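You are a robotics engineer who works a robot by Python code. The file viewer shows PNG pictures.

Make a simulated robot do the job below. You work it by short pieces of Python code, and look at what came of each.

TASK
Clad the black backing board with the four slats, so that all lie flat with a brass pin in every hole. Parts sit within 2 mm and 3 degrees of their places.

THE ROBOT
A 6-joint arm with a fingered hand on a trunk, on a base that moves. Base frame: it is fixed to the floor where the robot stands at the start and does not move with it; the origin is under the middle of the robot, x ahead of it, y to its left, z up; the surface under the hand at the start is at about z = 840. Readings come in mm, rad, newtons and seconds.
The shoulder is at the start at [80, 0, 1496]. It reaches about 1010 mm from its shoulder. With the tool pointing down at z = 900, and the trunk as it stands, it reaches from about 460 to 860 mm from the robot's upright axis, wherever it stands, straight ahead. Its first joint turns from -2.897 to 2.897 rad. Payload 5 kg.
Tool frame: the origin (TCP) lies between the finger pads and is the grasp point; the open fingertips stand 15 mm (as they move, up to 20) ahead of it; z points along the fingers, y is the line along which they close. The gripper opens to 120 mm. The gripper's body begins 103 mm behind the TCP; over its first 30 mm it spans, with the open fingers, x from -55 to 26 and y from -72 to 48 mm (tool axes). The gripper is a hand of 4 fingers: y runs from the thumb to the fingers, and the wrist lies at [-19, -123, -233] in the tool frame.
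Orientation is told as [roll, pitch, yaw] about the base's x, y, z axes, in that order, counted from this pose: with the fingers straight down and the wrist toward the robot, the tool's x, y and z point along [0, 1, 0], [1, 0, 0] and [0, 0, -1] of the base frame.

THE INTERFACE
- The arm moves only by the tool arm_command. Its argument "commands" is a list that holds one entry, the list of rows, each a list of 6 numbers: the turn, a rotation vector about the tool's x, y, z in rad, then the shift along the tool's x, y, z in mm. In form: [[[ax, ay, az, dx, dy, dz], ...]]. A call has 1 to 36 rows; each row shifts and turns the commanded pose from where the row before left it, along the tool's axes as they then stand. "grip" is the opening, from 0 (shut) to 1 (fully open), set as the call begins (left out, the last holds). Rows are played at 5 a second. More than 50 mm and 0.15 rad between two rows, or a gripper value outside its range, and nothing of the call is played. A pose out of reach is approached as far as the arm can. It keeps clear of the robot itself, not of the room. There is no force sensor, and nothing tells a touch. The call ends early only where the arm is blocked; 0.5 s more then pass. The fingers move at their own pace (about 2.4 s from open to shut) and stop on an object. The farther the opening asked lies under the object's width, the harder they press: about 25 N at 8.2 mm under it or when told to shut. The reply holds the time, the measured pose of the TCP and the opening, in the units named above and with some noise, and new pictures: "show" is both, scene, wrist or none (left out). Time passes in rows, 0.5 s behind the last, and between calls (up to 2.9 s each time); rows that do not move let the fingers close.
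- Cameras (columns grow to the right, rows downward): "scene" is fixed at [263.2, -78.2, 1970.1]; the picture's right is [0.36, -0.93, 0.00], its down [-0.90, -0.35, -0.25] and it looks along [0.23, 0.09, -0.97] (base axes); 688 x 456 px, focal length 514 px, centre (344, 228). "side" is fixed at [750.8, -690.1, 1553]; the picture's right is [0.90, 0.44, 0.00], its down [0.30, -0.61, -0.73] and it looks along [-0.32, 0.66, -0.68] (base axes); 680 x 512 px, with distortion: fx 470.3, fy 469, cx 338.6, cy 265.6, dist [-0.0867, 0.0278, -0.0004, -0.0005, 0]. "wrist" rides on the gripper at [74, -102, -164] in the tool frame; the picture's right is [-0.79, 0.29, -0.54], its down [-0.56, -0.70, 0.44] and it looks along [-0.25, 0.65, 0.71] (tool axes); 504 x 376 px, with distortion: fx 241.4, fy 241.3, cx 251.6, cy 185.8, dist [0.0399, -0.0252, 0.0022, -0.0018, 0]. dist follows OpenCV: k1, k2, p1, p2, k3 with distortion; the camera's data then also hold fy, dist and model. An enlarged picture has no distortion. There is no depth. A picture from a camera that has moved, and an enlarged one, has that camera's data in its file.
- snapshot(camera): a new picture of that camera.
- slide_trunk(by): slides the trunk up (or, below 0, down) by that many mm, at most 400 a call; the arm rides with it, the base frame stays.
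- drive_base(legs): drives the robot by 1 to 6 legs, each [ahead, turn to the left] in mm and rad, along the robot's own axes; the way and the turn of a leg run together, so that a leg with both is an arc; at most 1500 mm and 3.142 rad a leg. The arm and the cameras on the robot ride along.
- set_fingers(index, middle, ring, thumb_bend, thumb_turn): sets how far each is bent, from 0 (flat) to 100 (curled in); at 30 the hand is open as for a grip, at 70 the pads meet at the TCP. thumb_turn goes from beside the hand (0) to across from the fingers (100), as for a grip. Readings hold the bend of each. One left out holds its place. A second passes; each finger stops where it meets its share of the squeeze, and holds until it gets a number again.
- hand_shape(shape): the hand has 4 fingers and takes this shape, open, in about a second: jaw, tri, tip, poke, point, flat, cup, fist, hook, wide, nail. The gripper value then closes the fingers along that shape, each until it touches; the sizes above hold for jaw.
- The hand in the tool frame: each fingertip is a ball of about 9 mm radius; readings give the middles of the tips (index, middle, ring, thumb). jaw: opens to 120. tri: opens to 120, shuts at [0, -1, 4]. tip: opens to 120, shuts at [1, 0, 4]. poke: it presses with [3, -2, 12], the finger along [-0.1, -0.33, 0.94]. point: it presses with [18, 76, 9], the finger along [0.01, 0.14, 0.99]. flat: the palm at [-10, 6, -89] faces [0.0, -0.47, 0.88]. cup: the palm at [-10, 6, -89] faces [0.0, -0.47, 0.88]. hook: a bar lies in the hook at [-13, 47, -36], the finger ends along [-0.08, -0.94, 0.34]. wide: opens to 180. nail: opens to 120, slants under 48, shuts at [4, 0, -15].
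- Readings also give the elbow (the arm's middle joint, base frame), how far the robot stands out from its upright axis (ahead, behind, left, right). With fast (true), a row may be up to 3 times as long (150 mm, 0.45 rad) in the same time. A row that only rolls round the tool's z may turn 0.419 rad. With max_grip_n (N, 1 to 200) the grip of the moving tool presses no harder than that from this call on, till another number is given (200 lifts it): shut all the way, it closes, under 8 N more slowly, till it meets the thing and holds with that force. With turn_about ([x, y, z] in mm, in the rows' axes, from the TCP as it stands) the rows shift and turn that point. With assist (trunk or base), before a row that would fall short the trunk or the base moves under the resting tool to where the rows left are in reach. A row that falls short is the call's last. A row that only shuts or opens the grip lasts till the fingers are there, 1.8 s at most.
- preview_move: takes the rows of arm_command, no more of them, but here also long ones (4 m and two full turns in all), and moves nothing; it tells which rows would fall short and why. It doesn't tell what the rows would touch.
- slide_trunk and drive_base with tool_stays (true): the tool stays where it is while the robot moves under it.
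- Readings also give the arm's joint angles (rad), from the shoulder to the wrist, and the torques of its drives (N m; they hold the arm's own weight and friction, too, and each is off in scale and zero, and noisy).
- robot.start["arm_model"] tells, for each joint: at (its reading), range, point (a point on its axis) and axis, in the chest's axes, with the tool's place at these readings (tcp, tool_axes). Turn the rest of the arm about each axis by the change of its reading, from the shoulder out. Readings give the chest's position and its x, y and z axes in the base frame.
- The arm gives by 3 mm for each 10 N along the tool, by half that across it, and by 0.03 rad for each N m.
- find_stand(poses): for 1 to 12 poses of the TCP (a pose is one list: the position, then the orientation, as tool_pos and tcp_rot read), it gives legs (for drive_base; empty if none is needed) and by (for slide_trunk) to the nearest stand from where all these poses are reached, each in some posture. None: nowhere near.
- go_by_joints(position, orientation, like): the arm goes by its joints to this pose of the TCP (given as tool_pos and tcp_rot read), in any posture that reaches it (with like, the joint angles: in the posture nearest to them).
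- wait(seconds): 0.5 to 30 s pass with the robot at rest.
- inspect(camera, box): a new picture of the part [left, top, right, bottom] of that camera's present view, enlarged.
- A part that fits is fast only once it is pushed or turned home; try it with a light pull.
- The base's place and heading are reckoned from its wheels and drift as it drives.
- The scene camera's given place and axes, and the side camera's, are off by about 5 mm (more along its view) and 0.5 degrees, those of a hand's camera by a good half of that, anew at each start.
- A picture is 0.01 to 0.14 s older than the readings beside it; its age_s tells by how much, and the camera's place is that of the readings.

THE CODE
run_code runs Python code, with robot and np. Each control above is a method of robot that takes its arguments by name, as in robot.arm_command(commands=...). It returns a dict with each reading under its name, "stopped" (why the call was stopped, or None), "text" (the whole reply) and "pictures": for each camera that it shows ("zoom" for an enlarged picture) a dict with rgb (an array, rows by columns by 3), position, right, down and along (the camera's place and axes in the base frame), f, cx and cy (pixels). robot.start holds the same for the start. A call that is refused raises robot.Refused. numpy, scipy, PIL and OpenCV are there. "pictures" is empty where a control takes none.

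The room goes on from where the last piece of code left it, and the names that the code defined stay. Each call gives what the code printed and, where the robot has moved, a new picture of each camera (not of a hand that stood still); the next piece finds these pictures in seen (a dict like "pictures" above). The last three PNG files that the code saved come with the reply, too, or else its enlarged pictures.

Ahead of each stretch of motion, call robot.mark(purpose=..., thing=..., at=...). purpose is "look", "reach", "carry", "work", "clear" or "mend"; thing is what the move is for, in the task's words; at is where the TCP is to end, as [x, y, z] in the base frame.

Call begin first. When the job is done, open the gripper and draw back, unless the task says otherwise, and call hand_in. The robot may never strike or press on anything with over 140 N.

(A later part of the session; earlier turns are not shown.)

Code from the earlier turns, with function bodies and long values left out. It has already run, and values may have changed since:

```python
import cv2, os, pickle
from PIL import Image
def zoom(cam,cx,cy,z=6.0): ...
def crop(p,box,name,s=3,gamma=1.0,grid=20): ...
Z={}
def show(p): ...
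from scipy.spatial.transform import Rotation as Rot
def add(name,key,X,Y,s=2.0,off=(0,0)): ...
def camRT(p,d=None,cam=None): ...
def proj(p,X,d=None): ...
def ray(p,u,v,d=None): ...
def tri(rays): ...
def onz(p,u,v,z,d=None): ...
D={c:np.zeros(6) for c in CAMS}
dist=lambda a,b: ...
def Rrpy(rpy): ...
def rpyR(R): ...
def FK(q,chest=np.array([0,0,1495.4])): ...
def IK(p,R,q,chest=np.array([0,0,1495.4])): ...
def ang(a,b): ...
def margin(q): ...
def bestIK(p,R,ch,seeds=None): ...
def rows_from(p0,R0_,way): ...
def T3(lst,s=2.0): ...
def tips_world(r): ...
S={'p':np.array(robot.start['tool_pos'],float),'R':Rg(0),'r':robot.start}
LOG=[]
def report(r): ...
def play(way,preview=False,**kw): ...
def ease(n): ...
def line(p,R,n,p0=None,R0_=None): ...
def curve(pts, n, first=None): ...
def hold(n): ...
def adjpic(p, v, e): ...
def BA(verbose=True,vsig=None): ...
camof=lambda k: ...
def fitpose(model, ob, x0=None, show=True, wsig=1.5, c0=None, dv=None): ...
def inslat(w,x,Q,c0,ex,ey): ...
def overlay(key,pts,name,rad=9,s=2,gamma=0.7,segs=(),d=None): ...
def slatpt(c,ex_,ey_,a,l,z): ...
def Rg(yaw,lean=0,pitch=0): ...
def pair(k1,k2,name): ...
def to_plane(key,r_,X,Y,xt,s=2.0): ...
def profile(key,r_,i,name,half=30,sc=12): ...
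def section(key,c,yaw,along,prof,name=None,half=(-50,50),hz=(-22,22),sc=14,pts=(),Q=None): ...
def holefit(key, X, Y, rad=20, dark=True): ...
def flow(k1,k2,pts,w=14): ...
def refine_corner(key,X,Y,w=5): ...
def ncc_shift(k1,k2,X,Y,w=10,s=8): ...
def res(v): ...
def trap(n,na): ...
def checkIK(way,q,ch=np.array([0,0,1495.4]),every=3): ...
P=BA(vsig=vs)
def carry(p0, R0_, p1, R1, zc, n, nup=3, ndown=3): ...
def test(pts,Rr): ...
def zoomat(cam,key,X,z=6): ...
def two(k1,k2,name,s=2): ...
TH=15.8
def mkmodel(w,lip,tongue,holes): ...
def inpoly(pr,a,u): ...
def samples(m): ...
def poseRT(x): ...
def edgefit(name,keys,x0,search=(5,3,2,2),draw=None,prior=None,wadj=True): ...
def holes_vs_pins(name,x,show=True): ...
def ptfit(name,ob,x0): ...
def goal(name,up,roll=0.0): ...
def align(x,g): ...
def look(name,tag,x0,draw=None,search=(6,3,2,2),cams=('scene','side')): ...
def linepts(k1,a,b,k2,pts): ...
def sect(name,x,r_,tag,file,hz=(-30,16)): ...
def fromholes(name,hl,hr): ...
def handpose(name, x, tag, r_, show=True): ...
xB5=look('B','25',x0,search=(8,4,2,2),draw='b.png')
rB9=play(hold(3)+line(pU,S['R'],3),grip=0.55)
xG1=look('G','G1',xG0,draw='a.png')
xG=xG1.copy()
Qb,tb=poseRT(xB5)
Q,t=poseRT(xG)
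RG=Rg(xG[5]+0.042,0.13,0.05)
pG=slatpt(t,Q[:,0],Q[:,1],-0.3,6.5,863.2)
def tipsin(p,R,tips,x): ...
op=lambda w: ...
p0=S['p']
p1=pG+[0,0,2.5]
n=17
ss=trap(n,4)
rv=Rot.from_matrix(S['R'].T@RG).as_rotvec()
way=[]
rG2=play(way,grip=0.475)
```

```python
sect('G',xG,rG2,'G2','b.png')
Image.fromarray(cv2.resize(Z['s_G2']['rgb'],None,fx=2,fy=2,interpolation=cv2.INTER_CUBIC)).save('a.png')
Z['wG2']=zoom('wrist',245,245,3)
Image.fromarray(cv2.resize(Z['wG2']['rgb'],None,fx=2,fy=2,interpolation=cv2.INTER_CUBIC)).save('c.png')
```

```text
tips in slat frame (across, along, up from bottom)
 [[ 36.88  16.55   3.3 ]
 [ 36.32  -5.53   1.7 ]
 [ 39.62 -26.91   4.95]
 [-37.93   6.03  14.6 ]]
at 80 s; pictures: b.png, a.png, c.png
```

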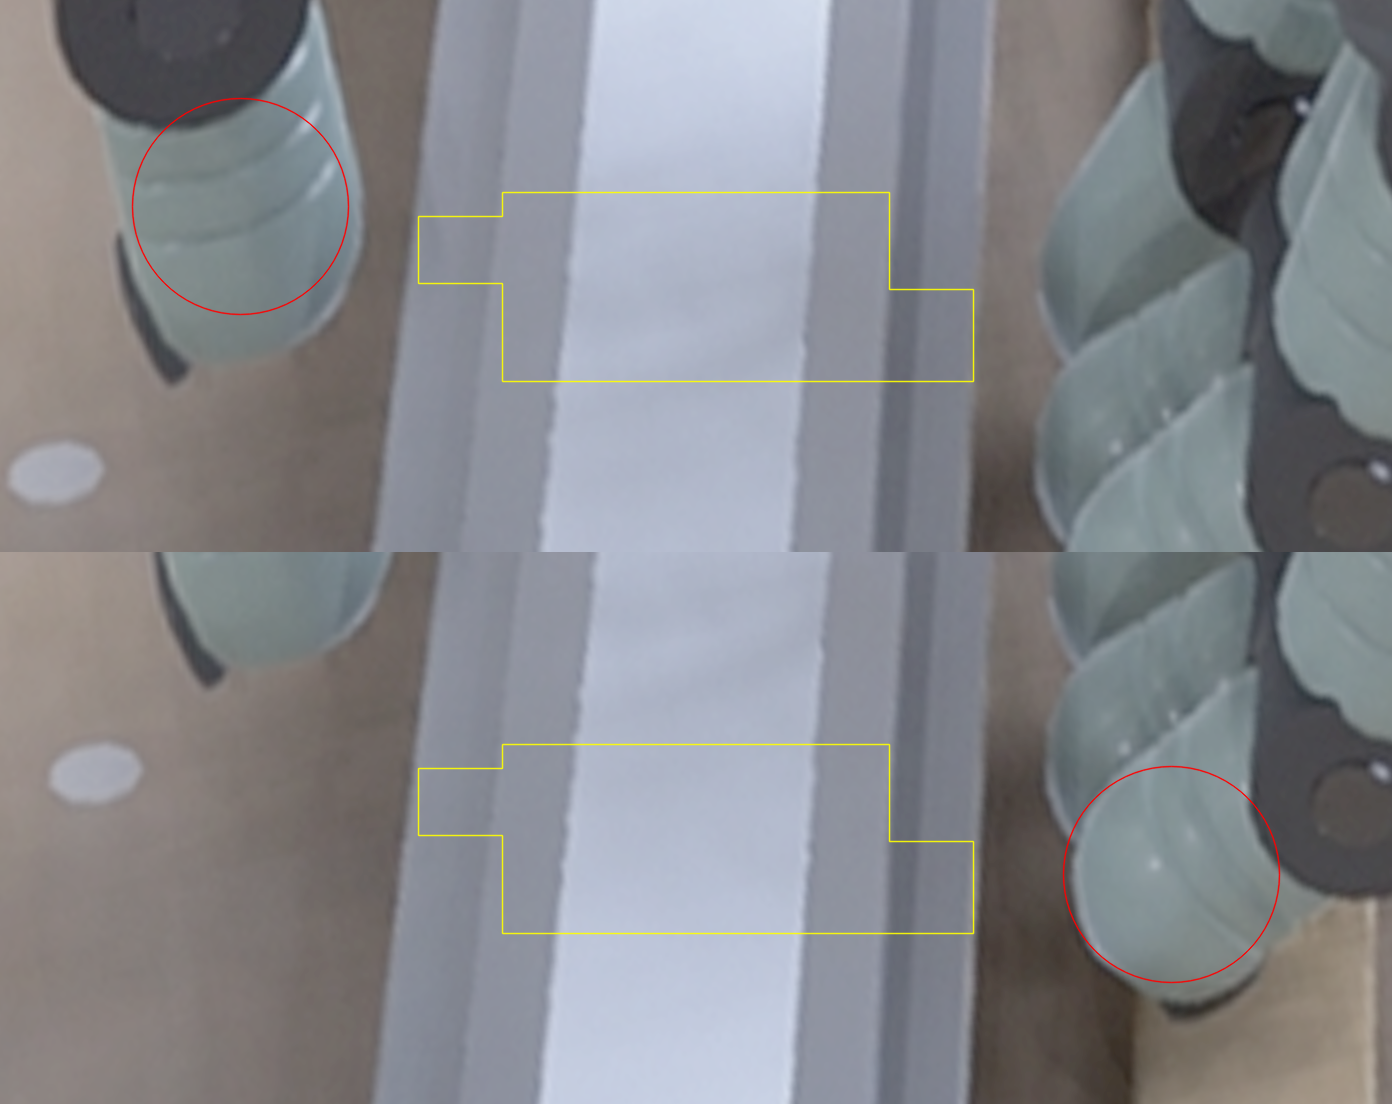

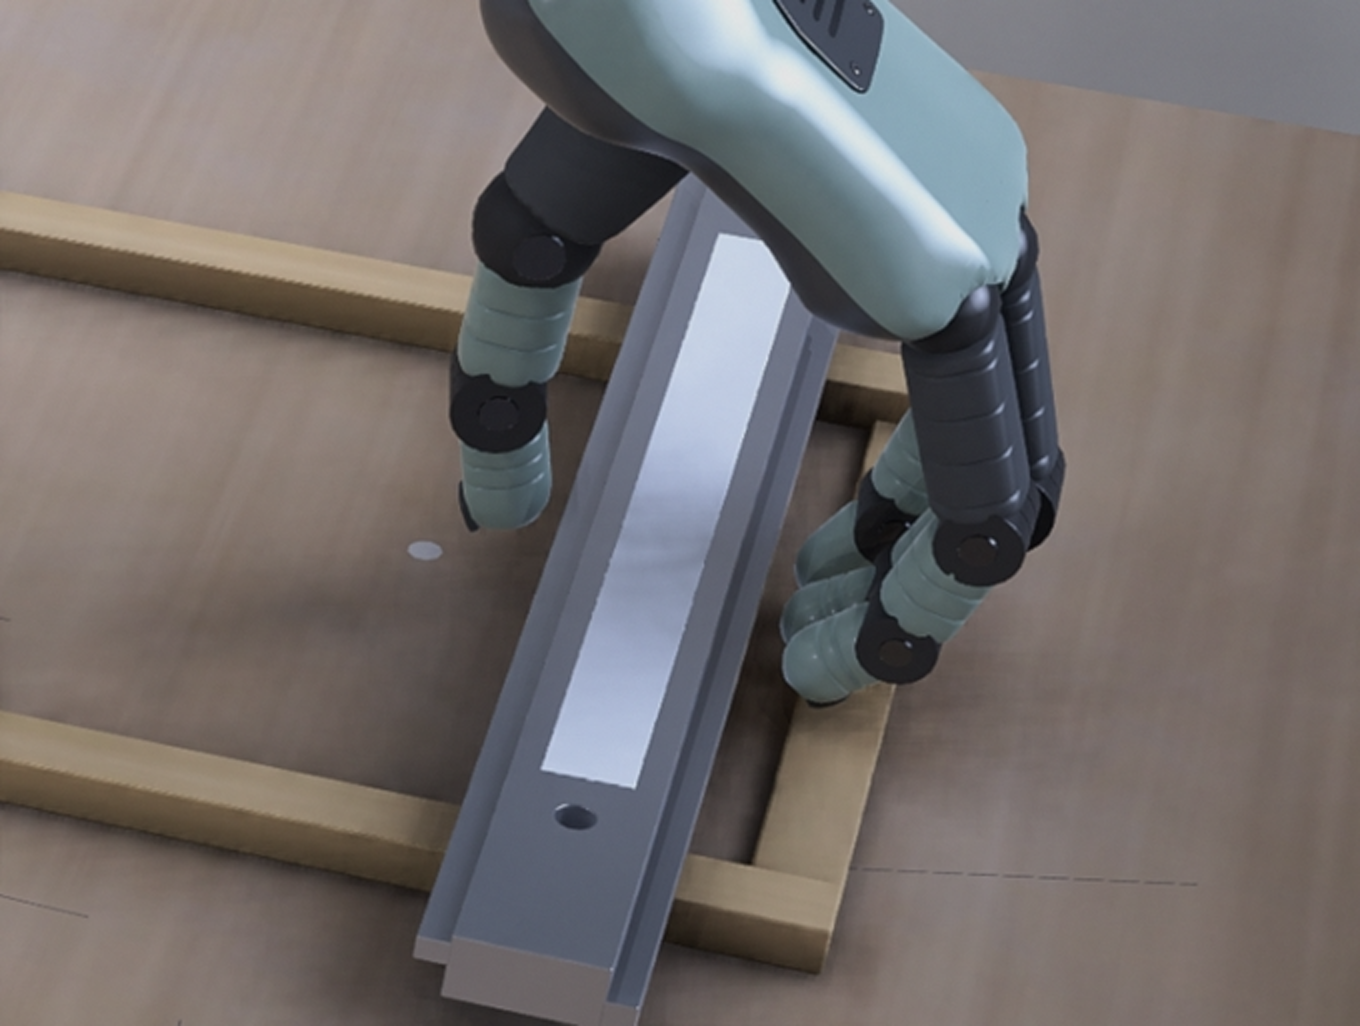

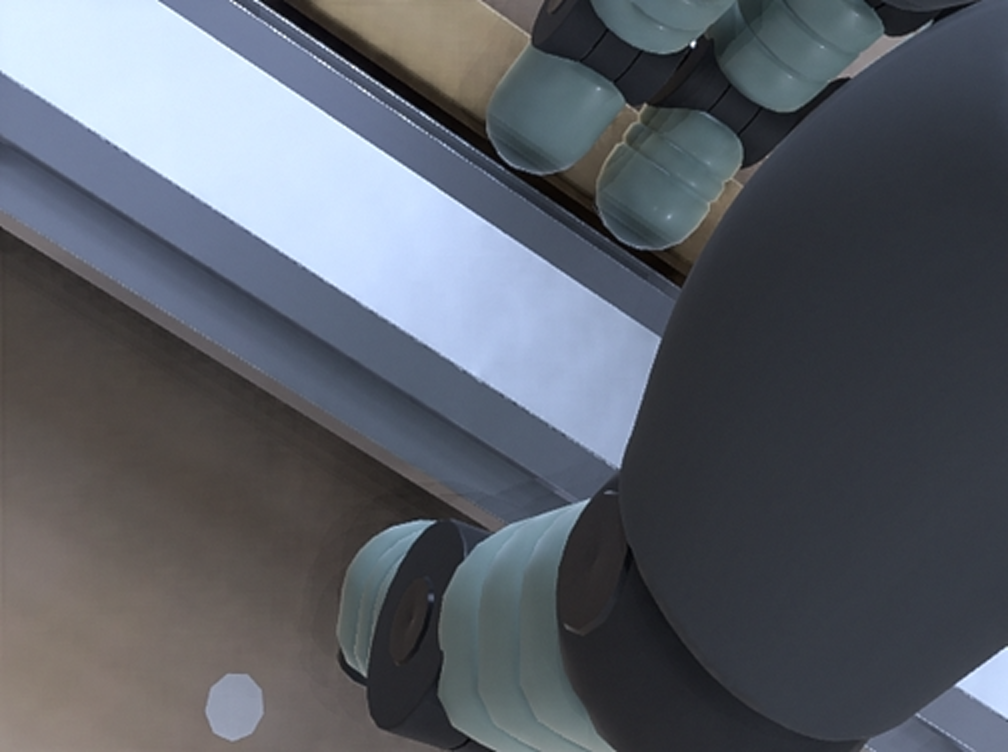

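```python
p1=S['p']+[0,0,-1.3]-0.5*poseRT(xG)[0][:,0]
r=play([(p1,RG),(p1,RG)],grip=0.415)
print((tips_world(r)-xG[:3])@poseRT(xG)[0]+[0,0,TH])
rG3=play(hold(6),grip=0.0,max_grip_n=20)
xG3=look('G','G3',xG)
sect('G',xG3,rG3,'G3','b.png')
```

```text
t 81.2 stopped None pos [578.6, 409.2, 863.3] rot [0.049, 0.131, 0.142] w 50.9
  meas-cmd [ 0.38 -0.53 -2.1 ] mrad [-1.12  0.85 -2.43]
  tips [[7.4, 33.5, 5.3], [-13.7, 34.5, 5.0], [-36.3, 33.8, -0.3], [-0.5, -34.7, 3.7]] bend [53.0, 53.0, 54.0, 53.0, 100.0]
  q [-0.728, 0.449, 0.0, 1.129, -0.269, -1.131, 0.665] tau [1.93, 24.87, 3.37, 12.06, -0.21, 0.8, -0.17] chest [0.5, 0.4, 1496.1] base [-5.1, -1.6, 0.006]
[[ 31.77  14.86   1.75]
 [ 33.49  -6.18   0.89]
 [ 34.25 -29.     5.13]
 [-35.32   4.24  11.86]]
t 82.7 stopped None pos [578.6, 409.1, 863.5] rot [0.05, 0.13, 0.144] w 40.6
  meas-cmd [ 0.38 -0.63 -1.9 ] mrad [-0.    0.   -0.56]
  tips [[6.6, 29.1, 4.8], [-14.7, 29.0, 4.4], [-35.7, 28.2, -0.8], [0.9, -31.7, 4.5]] bend [57.0, 57.0, 58.0, 56.0, 100.0]
  q [-0.728, 0.447, 0.0, 1.131, -0.267, -1.129, 0.661] tau [1.6, 23.57, 3.02, 11.61, -0.19, 0.72, -0.19] chest [0.3, 0.2, 1496.1] base [-5.1, -1.6, 0.006]
G centre [578.21 403.02 868.59] pitch 0.01 roll 0.15 yaw 5.76 deg n [112, 305, 320, 473] med res 0.40 wadj [0. 0. 0. 0. 0. 0.]
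tips in slat frame (across, along, up from bottom)
 [[ 28.98  14.07   2.58]
 [ 29.72  -7.22   1.94]
 [ 30.38 -28.44   6.16]
 [-31.02   5.74  10.32]]
at 83 s; pictures: scene, wrist, side, b.png
```

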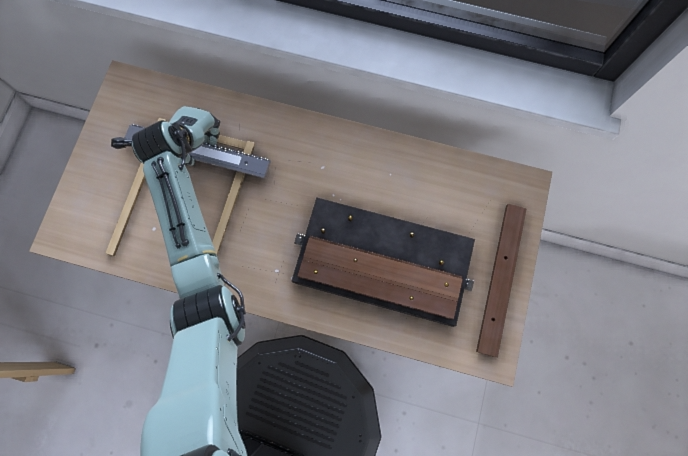

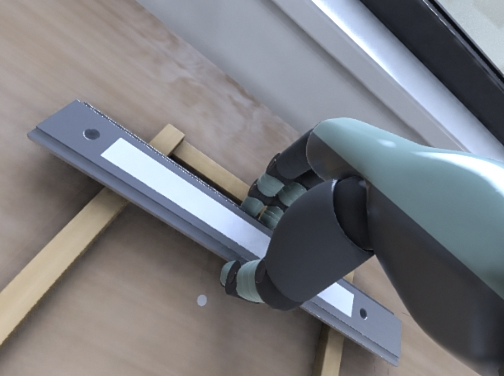

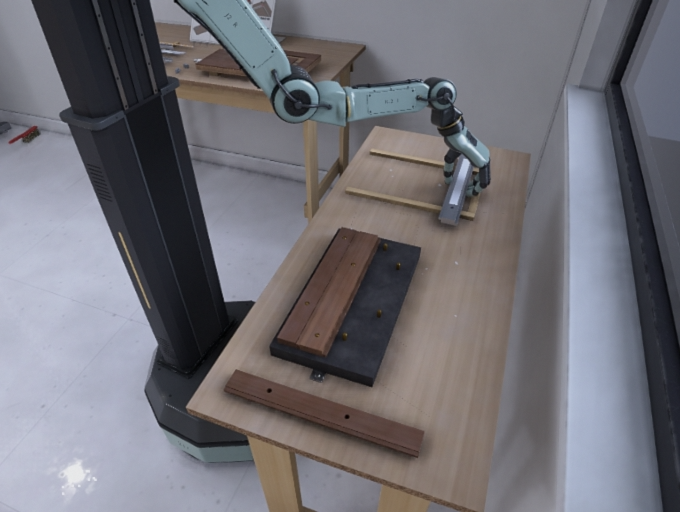

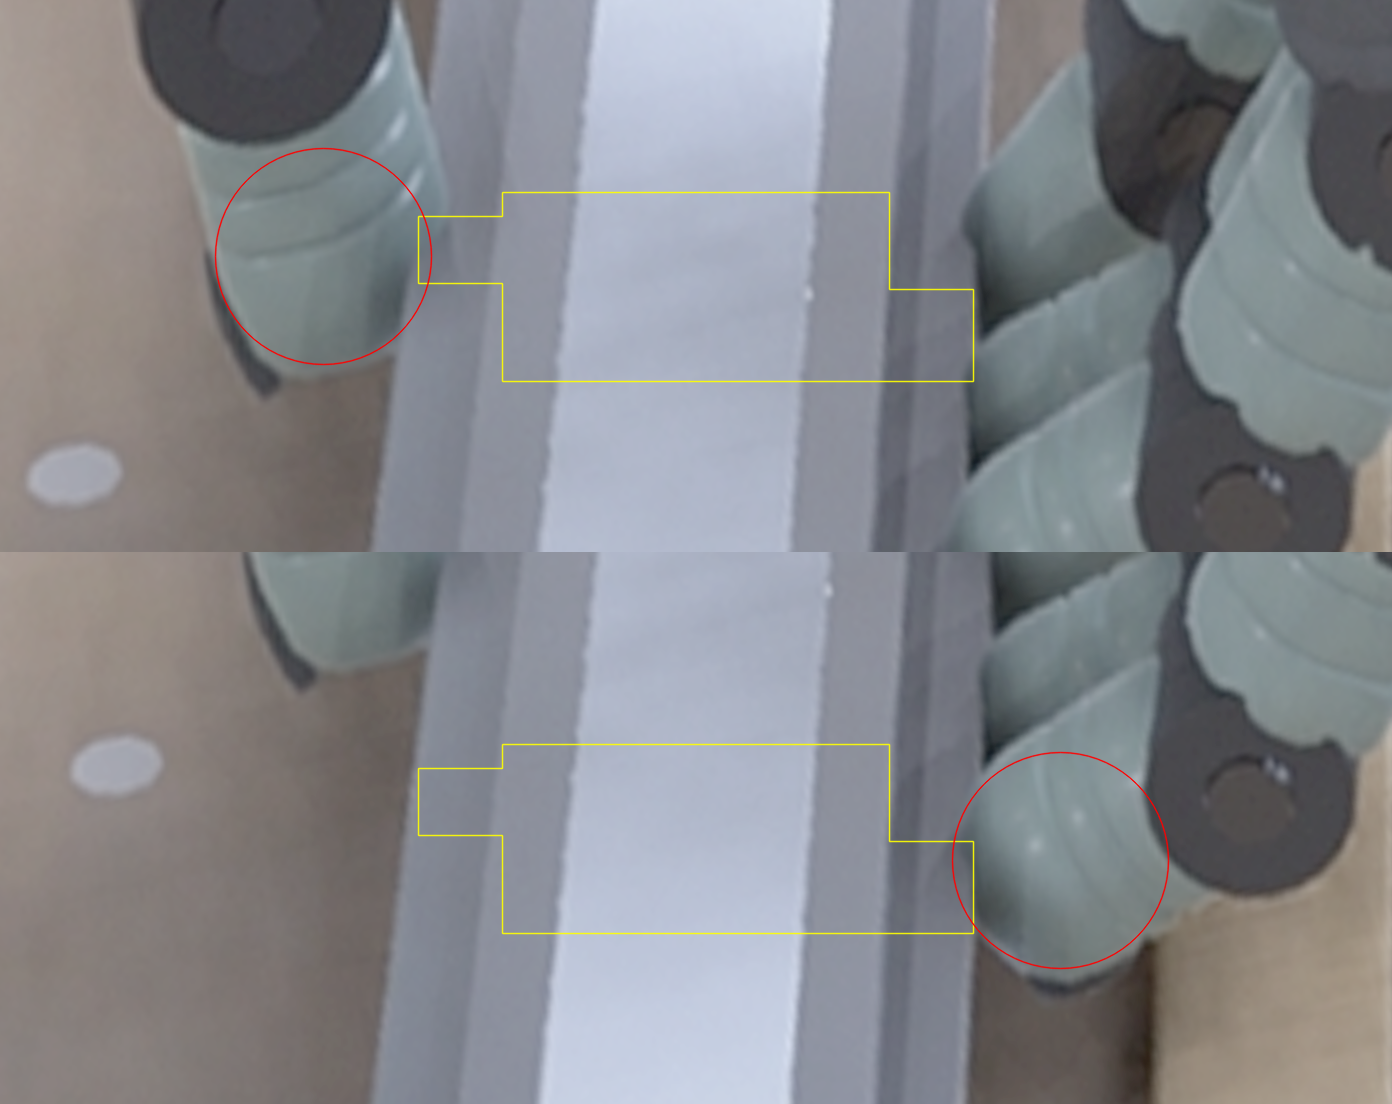

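```python
robot.mark(purpose='carry',thing='third slat (grey, with the white strip)',at=[516,-80,893])
p1=S['p']+[0,0,20]
rG4=play(line(p1,RG,4))
x0=xG3.copy(); x0[:3]+=np.array(rG4['tool_pos'])-rG3['tool_pos']
xG4=look('G','G4',x0,draw='a.png')
sect('G',xG4,rG4,'G4','b.png')
```

```text
t 84.0 stopped None pos [579.0, 410.4, 883.4] rot [0.048, 0.132, 0.141] w 40.2
  meas-cmd [ 0.78  0.67 -2.  ] mrad [-2.25  1.7  -3.3 ]
  tips [[7.0, 30.1, 5.2], [-14.8, 29.2, 4.5], [-35.5, 26.9, 0.3], [-0.2, -32.0, 2.8]] bend [56.0, 57.0, 58.0, 56.0, 100.0]
  q [-0.726, 0.445, 0.0, 1.194, -0.262, -1.19, 0.646] tau [2.67, 26.66, 2.82, 12.98, -0.23, 0.93, -0.14] chest [0.5, 0.4, 1496.1] base [-5.1, -1.6, 0.006]
G centre [579.22 403.2  888.35] pitch -1.01 roll 1.34 yaw 4.44 deg n [95, 277, 309, 458] med res 0.38 wadj [0. 0. 0. 0. 0. 0.]
tips in slat frame (across, along, up from bottom)
 [[ 29.33  16.52   3.04]
 [ 29.79  -5.3    2.44]
 [ 29.19 -26.31   5.54]
 [-31.59   5.15  11.63]]
at 84 s; pictures: scene, wrist, side, a.png, b.png
```

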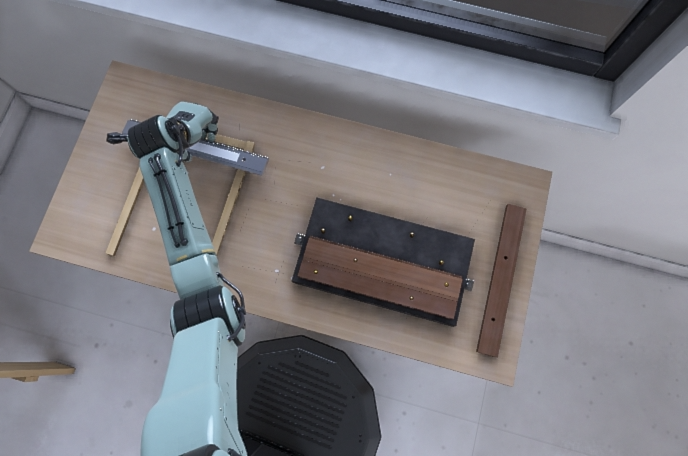

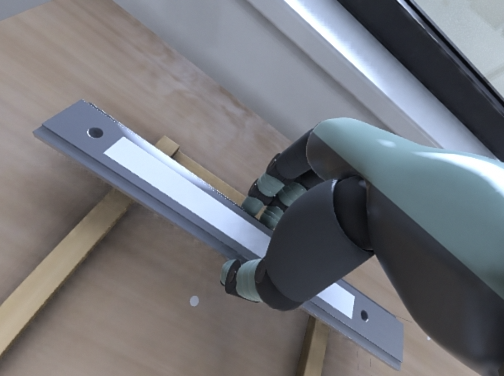

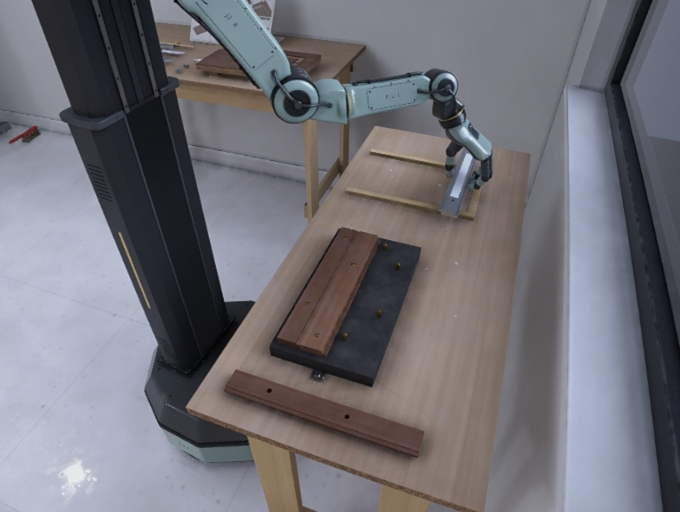

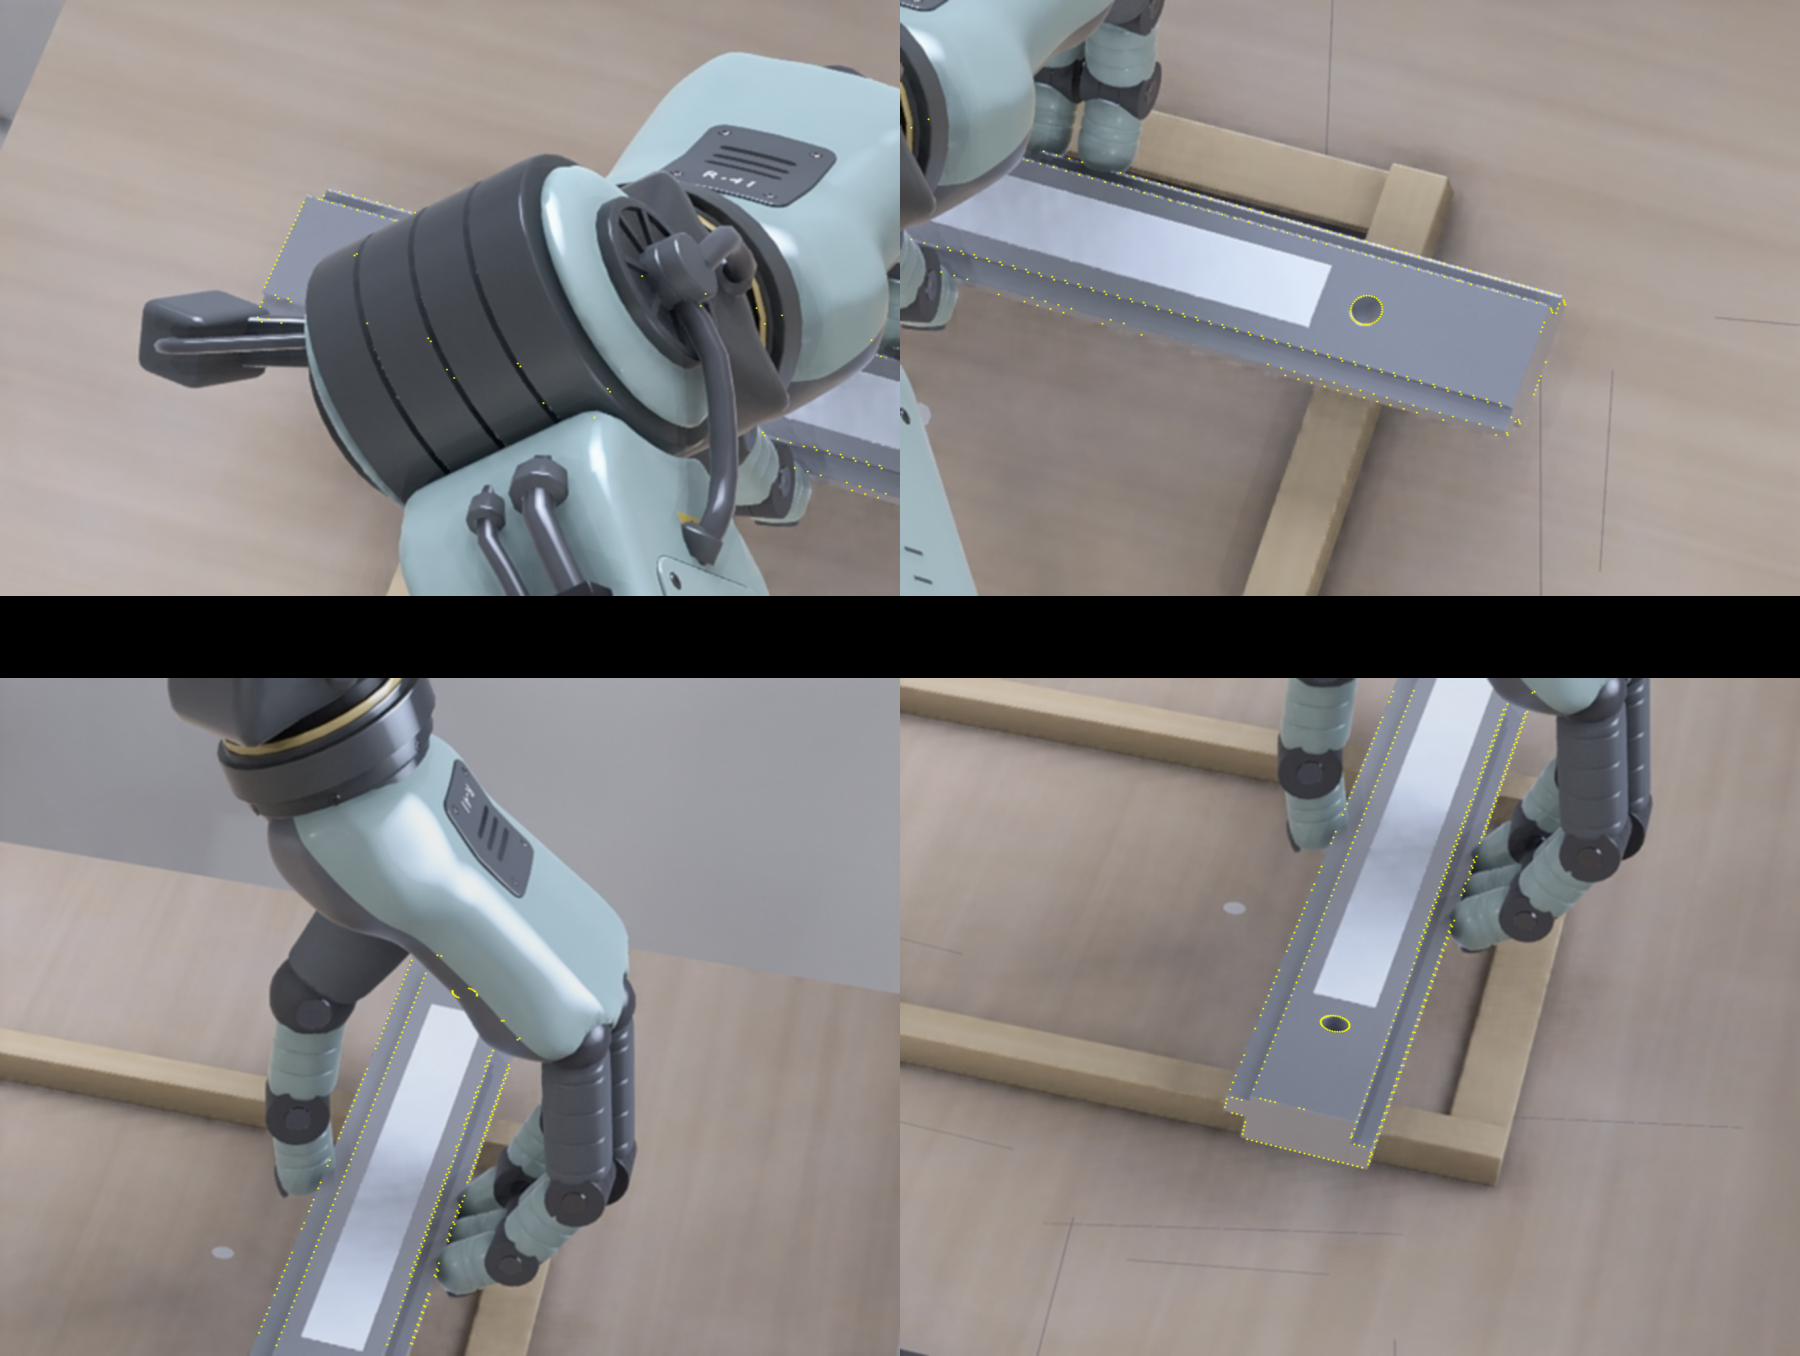

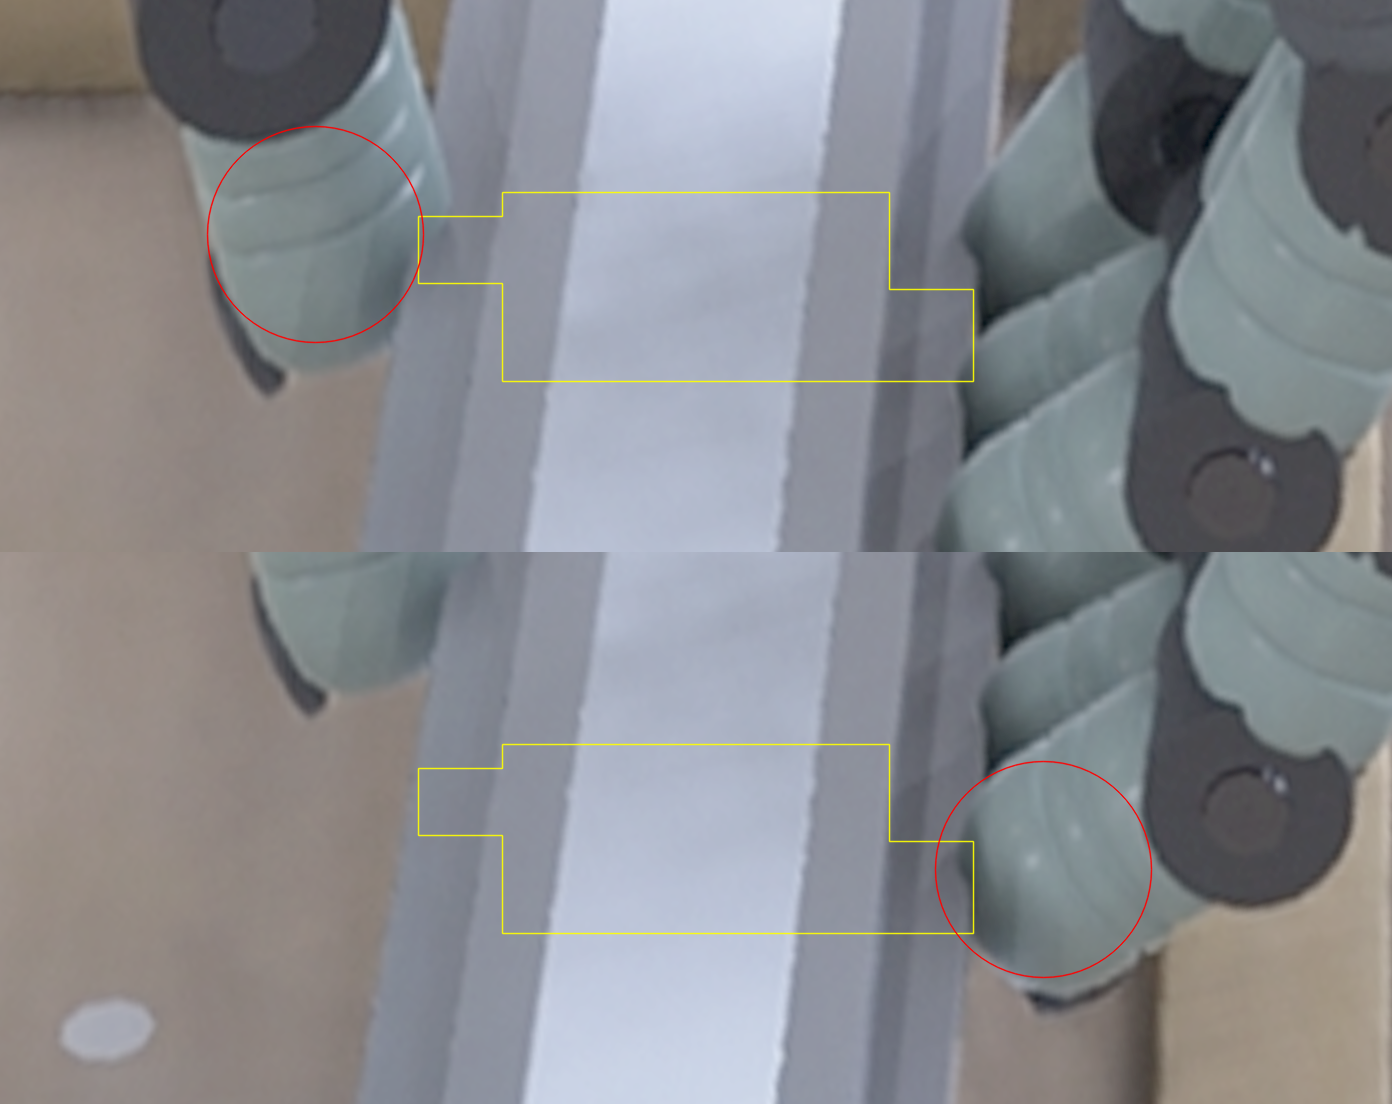

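```python
gG=goal('G',5,0.105)
pH,RH=align(xG4,gG); print(pH,rpyR(RH))
p0=S['p']; n=19; ss=trap(n,4.5); rv=Rot.from_matrix(S['R'].T@RH).as_rotvec(); way=[]
for i,s_ in enumerate(ss):
    p=p0+(pH-p0)*s_
    p[2]=np.interp(i,[-1,0,1,2,3,4,n-4,n-3,n-2,n-1],[p0[2],890,900,911,918,921,921,920,917,912])
    way.append((p,S['R']@Rot.from_rotvec(rv*s_).as_matrix()))
for z in (906.5,pH[2]): way.append((np.array([pH[0],pH[1],z]),RH))
for p,_ in way: print(p)
checkIK(way,rG4['joint angles'])
r=play(way,preview=True)
Q,t=poseRT(gG); print('p1R in slat frame at hover',(P['p1R']-t)@Q+[0,0,TH])
```

```text
[516.45 -79.59 904.12] [0.07 0.21 0.17]
[577.57 404.63 890.  ]
[576.01 392.23 900.  ]
[573.52 372.54 911.  ]
[570.12 345.56 918.  ]
[565.98 312.74 921.  ]
[561.83 279.93 921.  ]
[557.69 247.11 921.  ]
[553.55 214.29 921.  ]
[549.41 181.48 921.  ]
[545.26 148.66 921.  ]
[541.12 115.85 921.  ]
[536.98  83.03 921.  ]
[532.84  50.21 921.  ]
[528.69  17.4  921.  ]
[524.55 -15.42 921.  ]
[521.15 -42.4  921.  ]
[518.66 -62.09 920.  ]
[517.1  -74.49 917.  ]
[516.45 -79.59 912.  ]
[516.45 -79.59 906.5 ]
[516.45 -79.59 904.12]
0 [577.57 404.63 890.  ] [-0.72  0.43  0.    1.24 -0.25 -1.21  0.63] 0.0
3 [570.12 345.56 918.  ] [-0.64  0.32  0.    1.48 -0.2  -1.34  0.51] 0.0
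6 [557.69 247.11 921.  ] [-0.47  0.18  0.    1.7  -0.1  -1.4   0.33] 0.0
9 [545.26 148.66 921.  ] [-0.26  0.08  0.    1.83  0.01 -1.44  0.12] 0.0
12 [532.84  50.21 921.  ] [-0.01  0.03  0.    1.9   0.12 -1.48 -0.11] 0.0
15 [521.15 -42.4  921.  ] [ 0.24  0.04  0.    1.89  0.22 -1.54 -0.34] 0.0
18 [516.45 -79.59 912.  ] [ 0.33  0.05  0.    1.85  0.26 -1.54 -0.43] 0.0
20 [516.45 -79.59 904.12] [ 0.33  0.05  0.    1.83  0.26 -1.52 -0.44] 0.0
21 rows, max 0.005825868068431075 33.21205706867059
every row is in reach
fingertips at the last pose, as now bent (base frame): [[543.0, -68.0, 893.0], [545.0, -90.0, 892.0], [547.0, -111.0, 896.0], [485.0, -84.0, 907.0]]
p1R in slat frame at hover [ 42.98 -45.    -0.51]
at 84 s; pictures: scene, wrist, side
```

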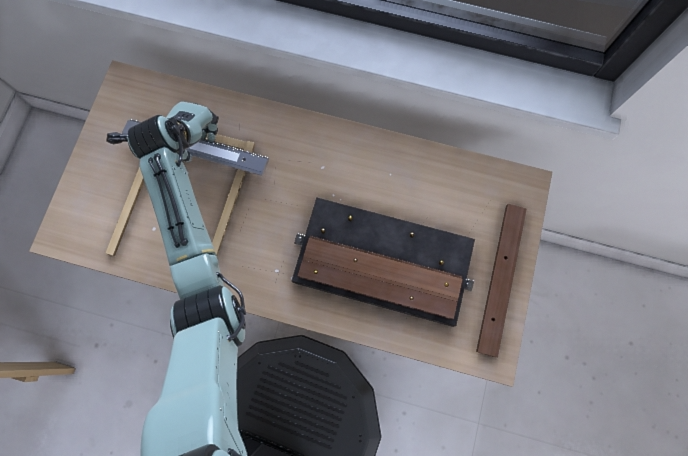

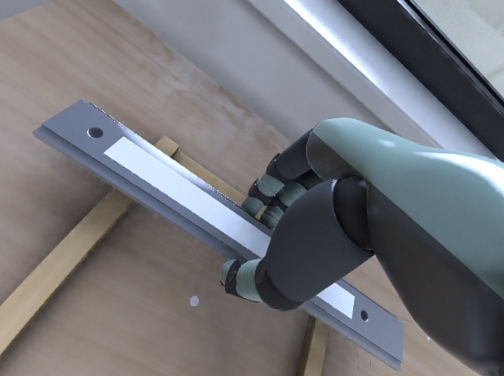

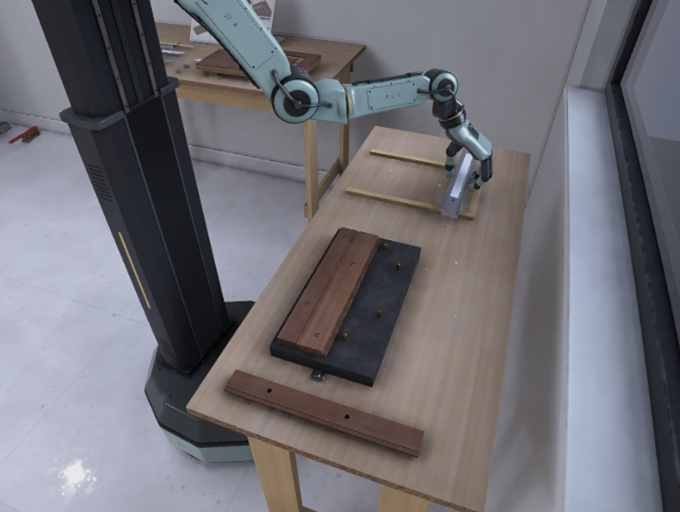

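```python
rG5=play(way)
```

```text
t 88.7 stopped None pos [515.9, -79.5, 903.5] rot [0.072, 0.211, 0.172] w 39.7
  meas-cmd [-0.55  0.09 -0.62] mrad [-1.52  0.5  -0.16]
  tips [[6.7, 29.2, 4.8], [-14.8, 29.2, 4.5], [-35.6, 28.8, -0.2], [-0.7, -31.1, 3.3]] bend [57.0, 57.0, 58.0, 56.0, 100.0]
  q [0.33, 0.044, 0.0, 1.831, 0.255, -1.515, -0.44] tau [1.9, 15.9, 2.95, 12.33, 1.03, 0.81, -0.2] chest [0.7, -0.0, 1496.1] base [-5.1, -1.6, 0.006]
at 89 s; pictures: scene, wrist, side
```

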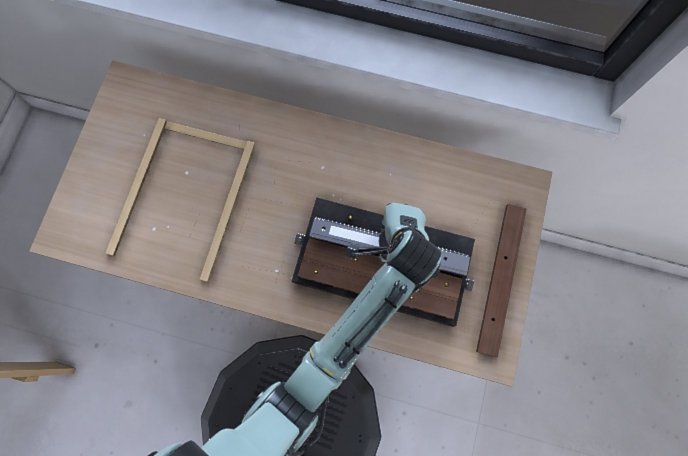

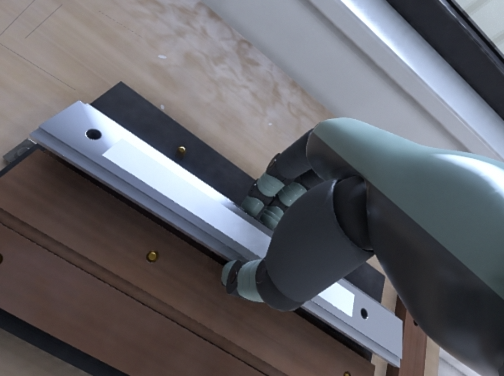

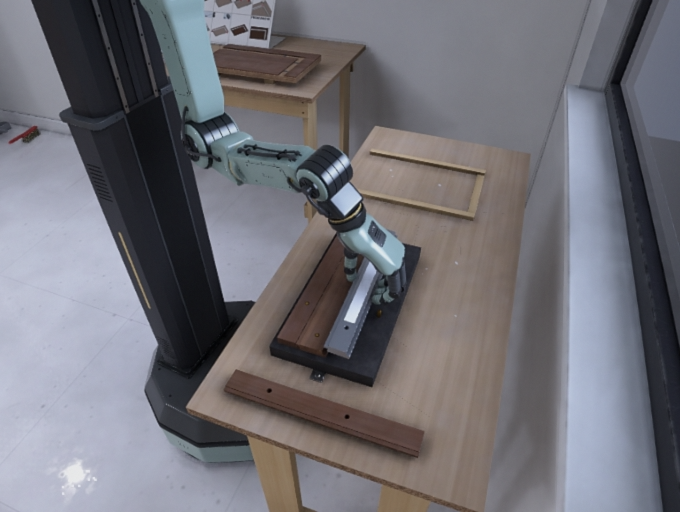

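```python
xG5=look('G','G5',gG,draw='a.png')
holes_vs_pins('G',xG5)
```

```text
G centre [518.12 -88.76 908.87] pitch 0.43 roll 5.51 yaw 6.91 deg n [265, 168, 110, 296] med res 0.41 wadj [0. 0. 0. 0. 0. 0.]
 hole L bottom minus pin top: across -2.55 along -2.77 up 8.02
 hole R bottom minus pin top: across 2.36 along -2.37 up 6.07
at 89 s; pictures: a.png
```

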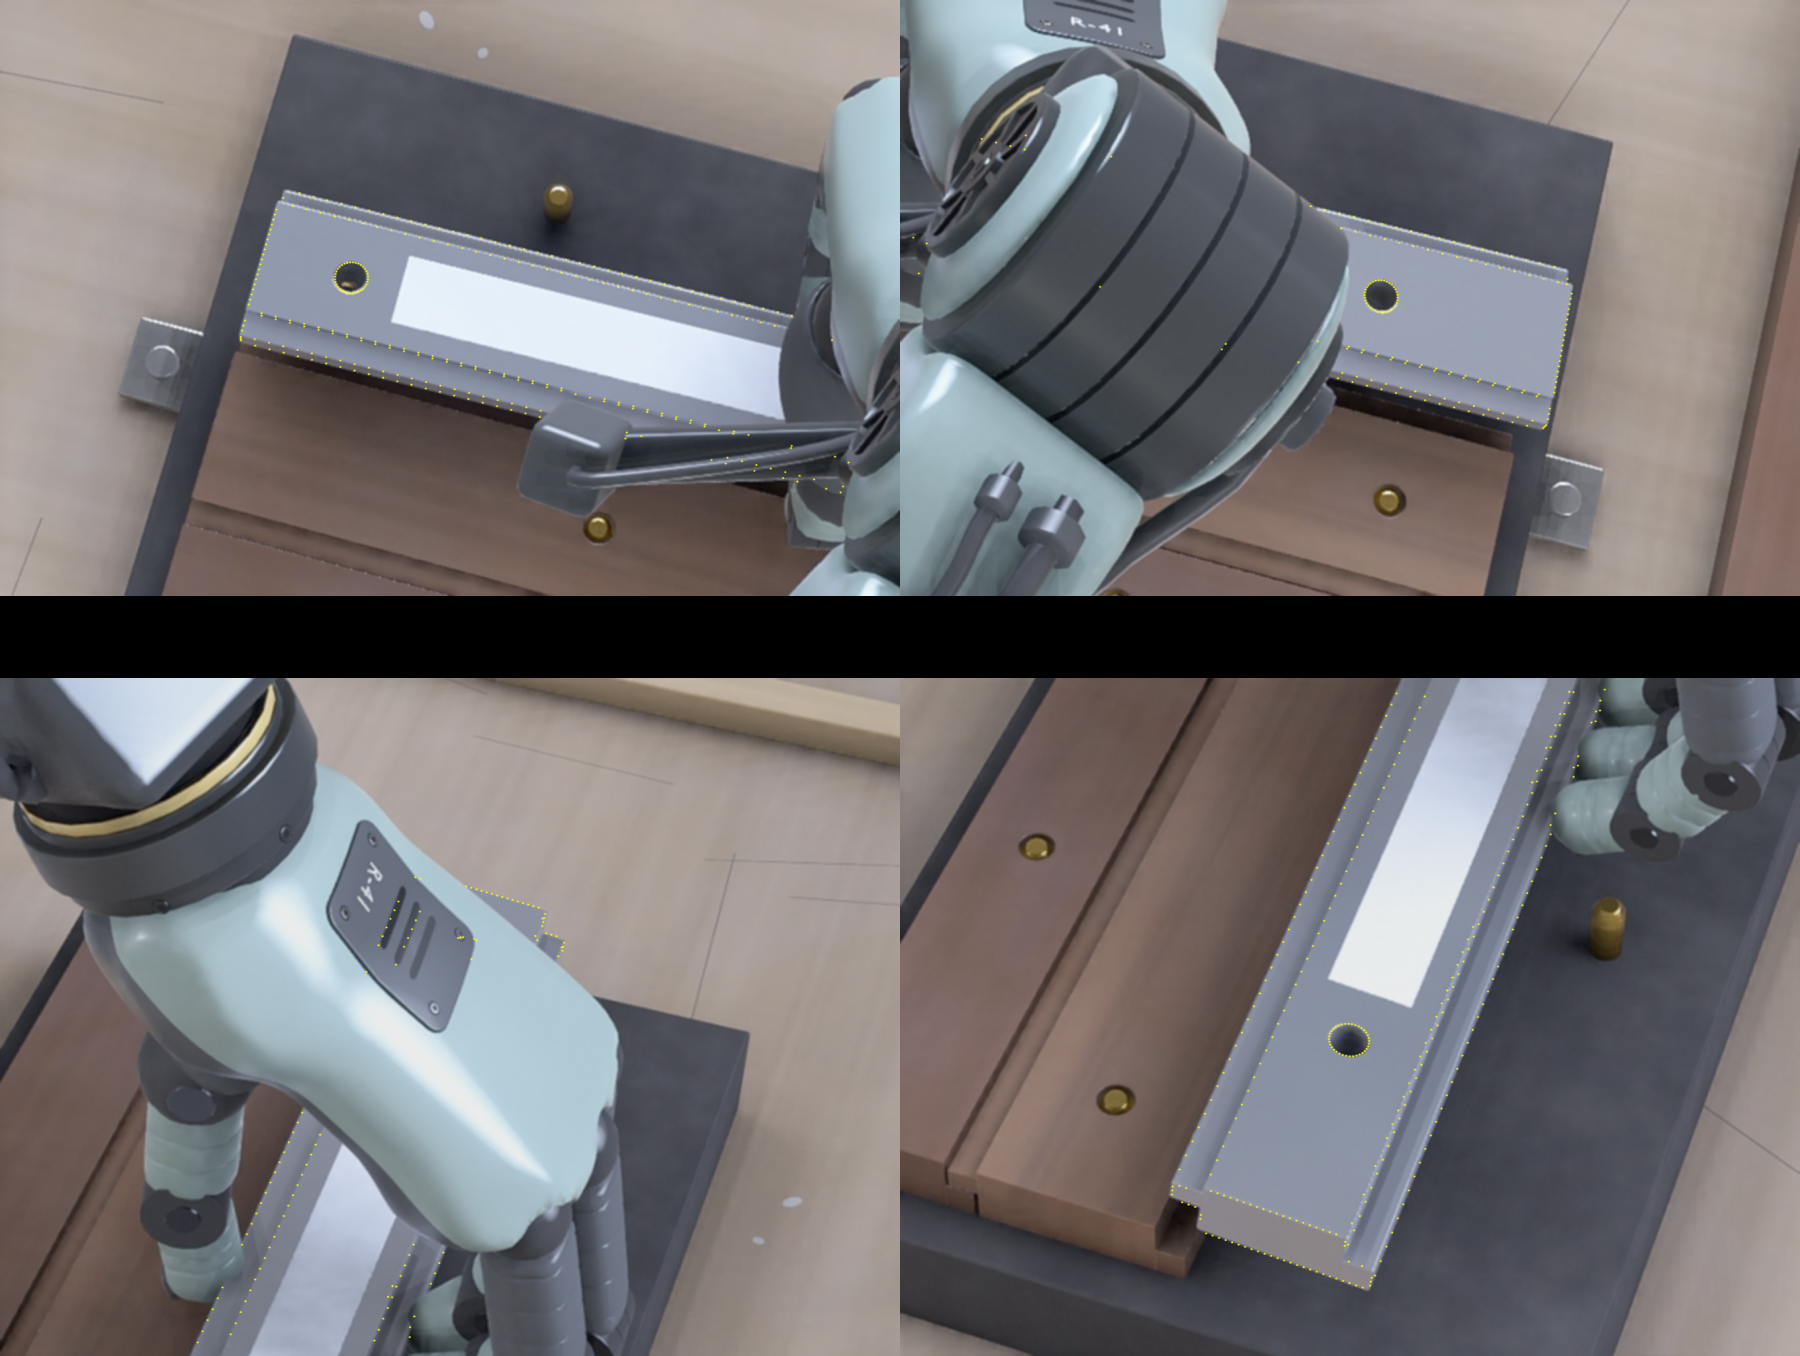

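```python
gG=goal('G',2.0,0.105)
p1,R1=align(xG5,gG); print(p1-S['p'])
rG6=play(line(p1,R1,3)+[(p1,R1)])
xG6=look('G','G6',gG,draw='a.png')
holes_vs_pins('G',xG6)
```

```text
[-0.14  2.63 -5.03]
t 89.8 stopped None pos [515.6, -77.7, 897.2] rot [0.068, 0.22, 0.151] w 39.7
  meas-cmd [-0.71 -0.74 -1.89] mrad [ 1.68  0.84 -1.82]
  tips [[6.7, 29.2, 4.8], [-14.8, 29.2, 4.5], [-35.6, 28.8, -0.2], [-0.7, -31.1, 3.3]] bend [57.0, 57.0, 58.0, 56.0, 100.0]
  q [0.321, 0.04, 0.0, 1.819, 0.241, -1.499, -0.417] tau [1.57, 15.64, 2.97, 11.94, 0.96, 0.75, -0.18] chest [0.7, -0.1, 1496.1] base [-5.1, -1.6, 0.006]
G centre [517.11 -86.33 901.84] pitch 0.23 roll 5.95 yaw 5.93 deg n [260, 170, 109, 310] med res 0.49 wadj [0. 0. 0. 0. 0. 0.]
 hole L bottom minus pin top: across -0.94 along -0.25 up 0.50
 hole R bottom minus pin top: across -0.57 along 0.10 up -0.53
at 90 s; pictures: scene, wrist, side, a.png
```

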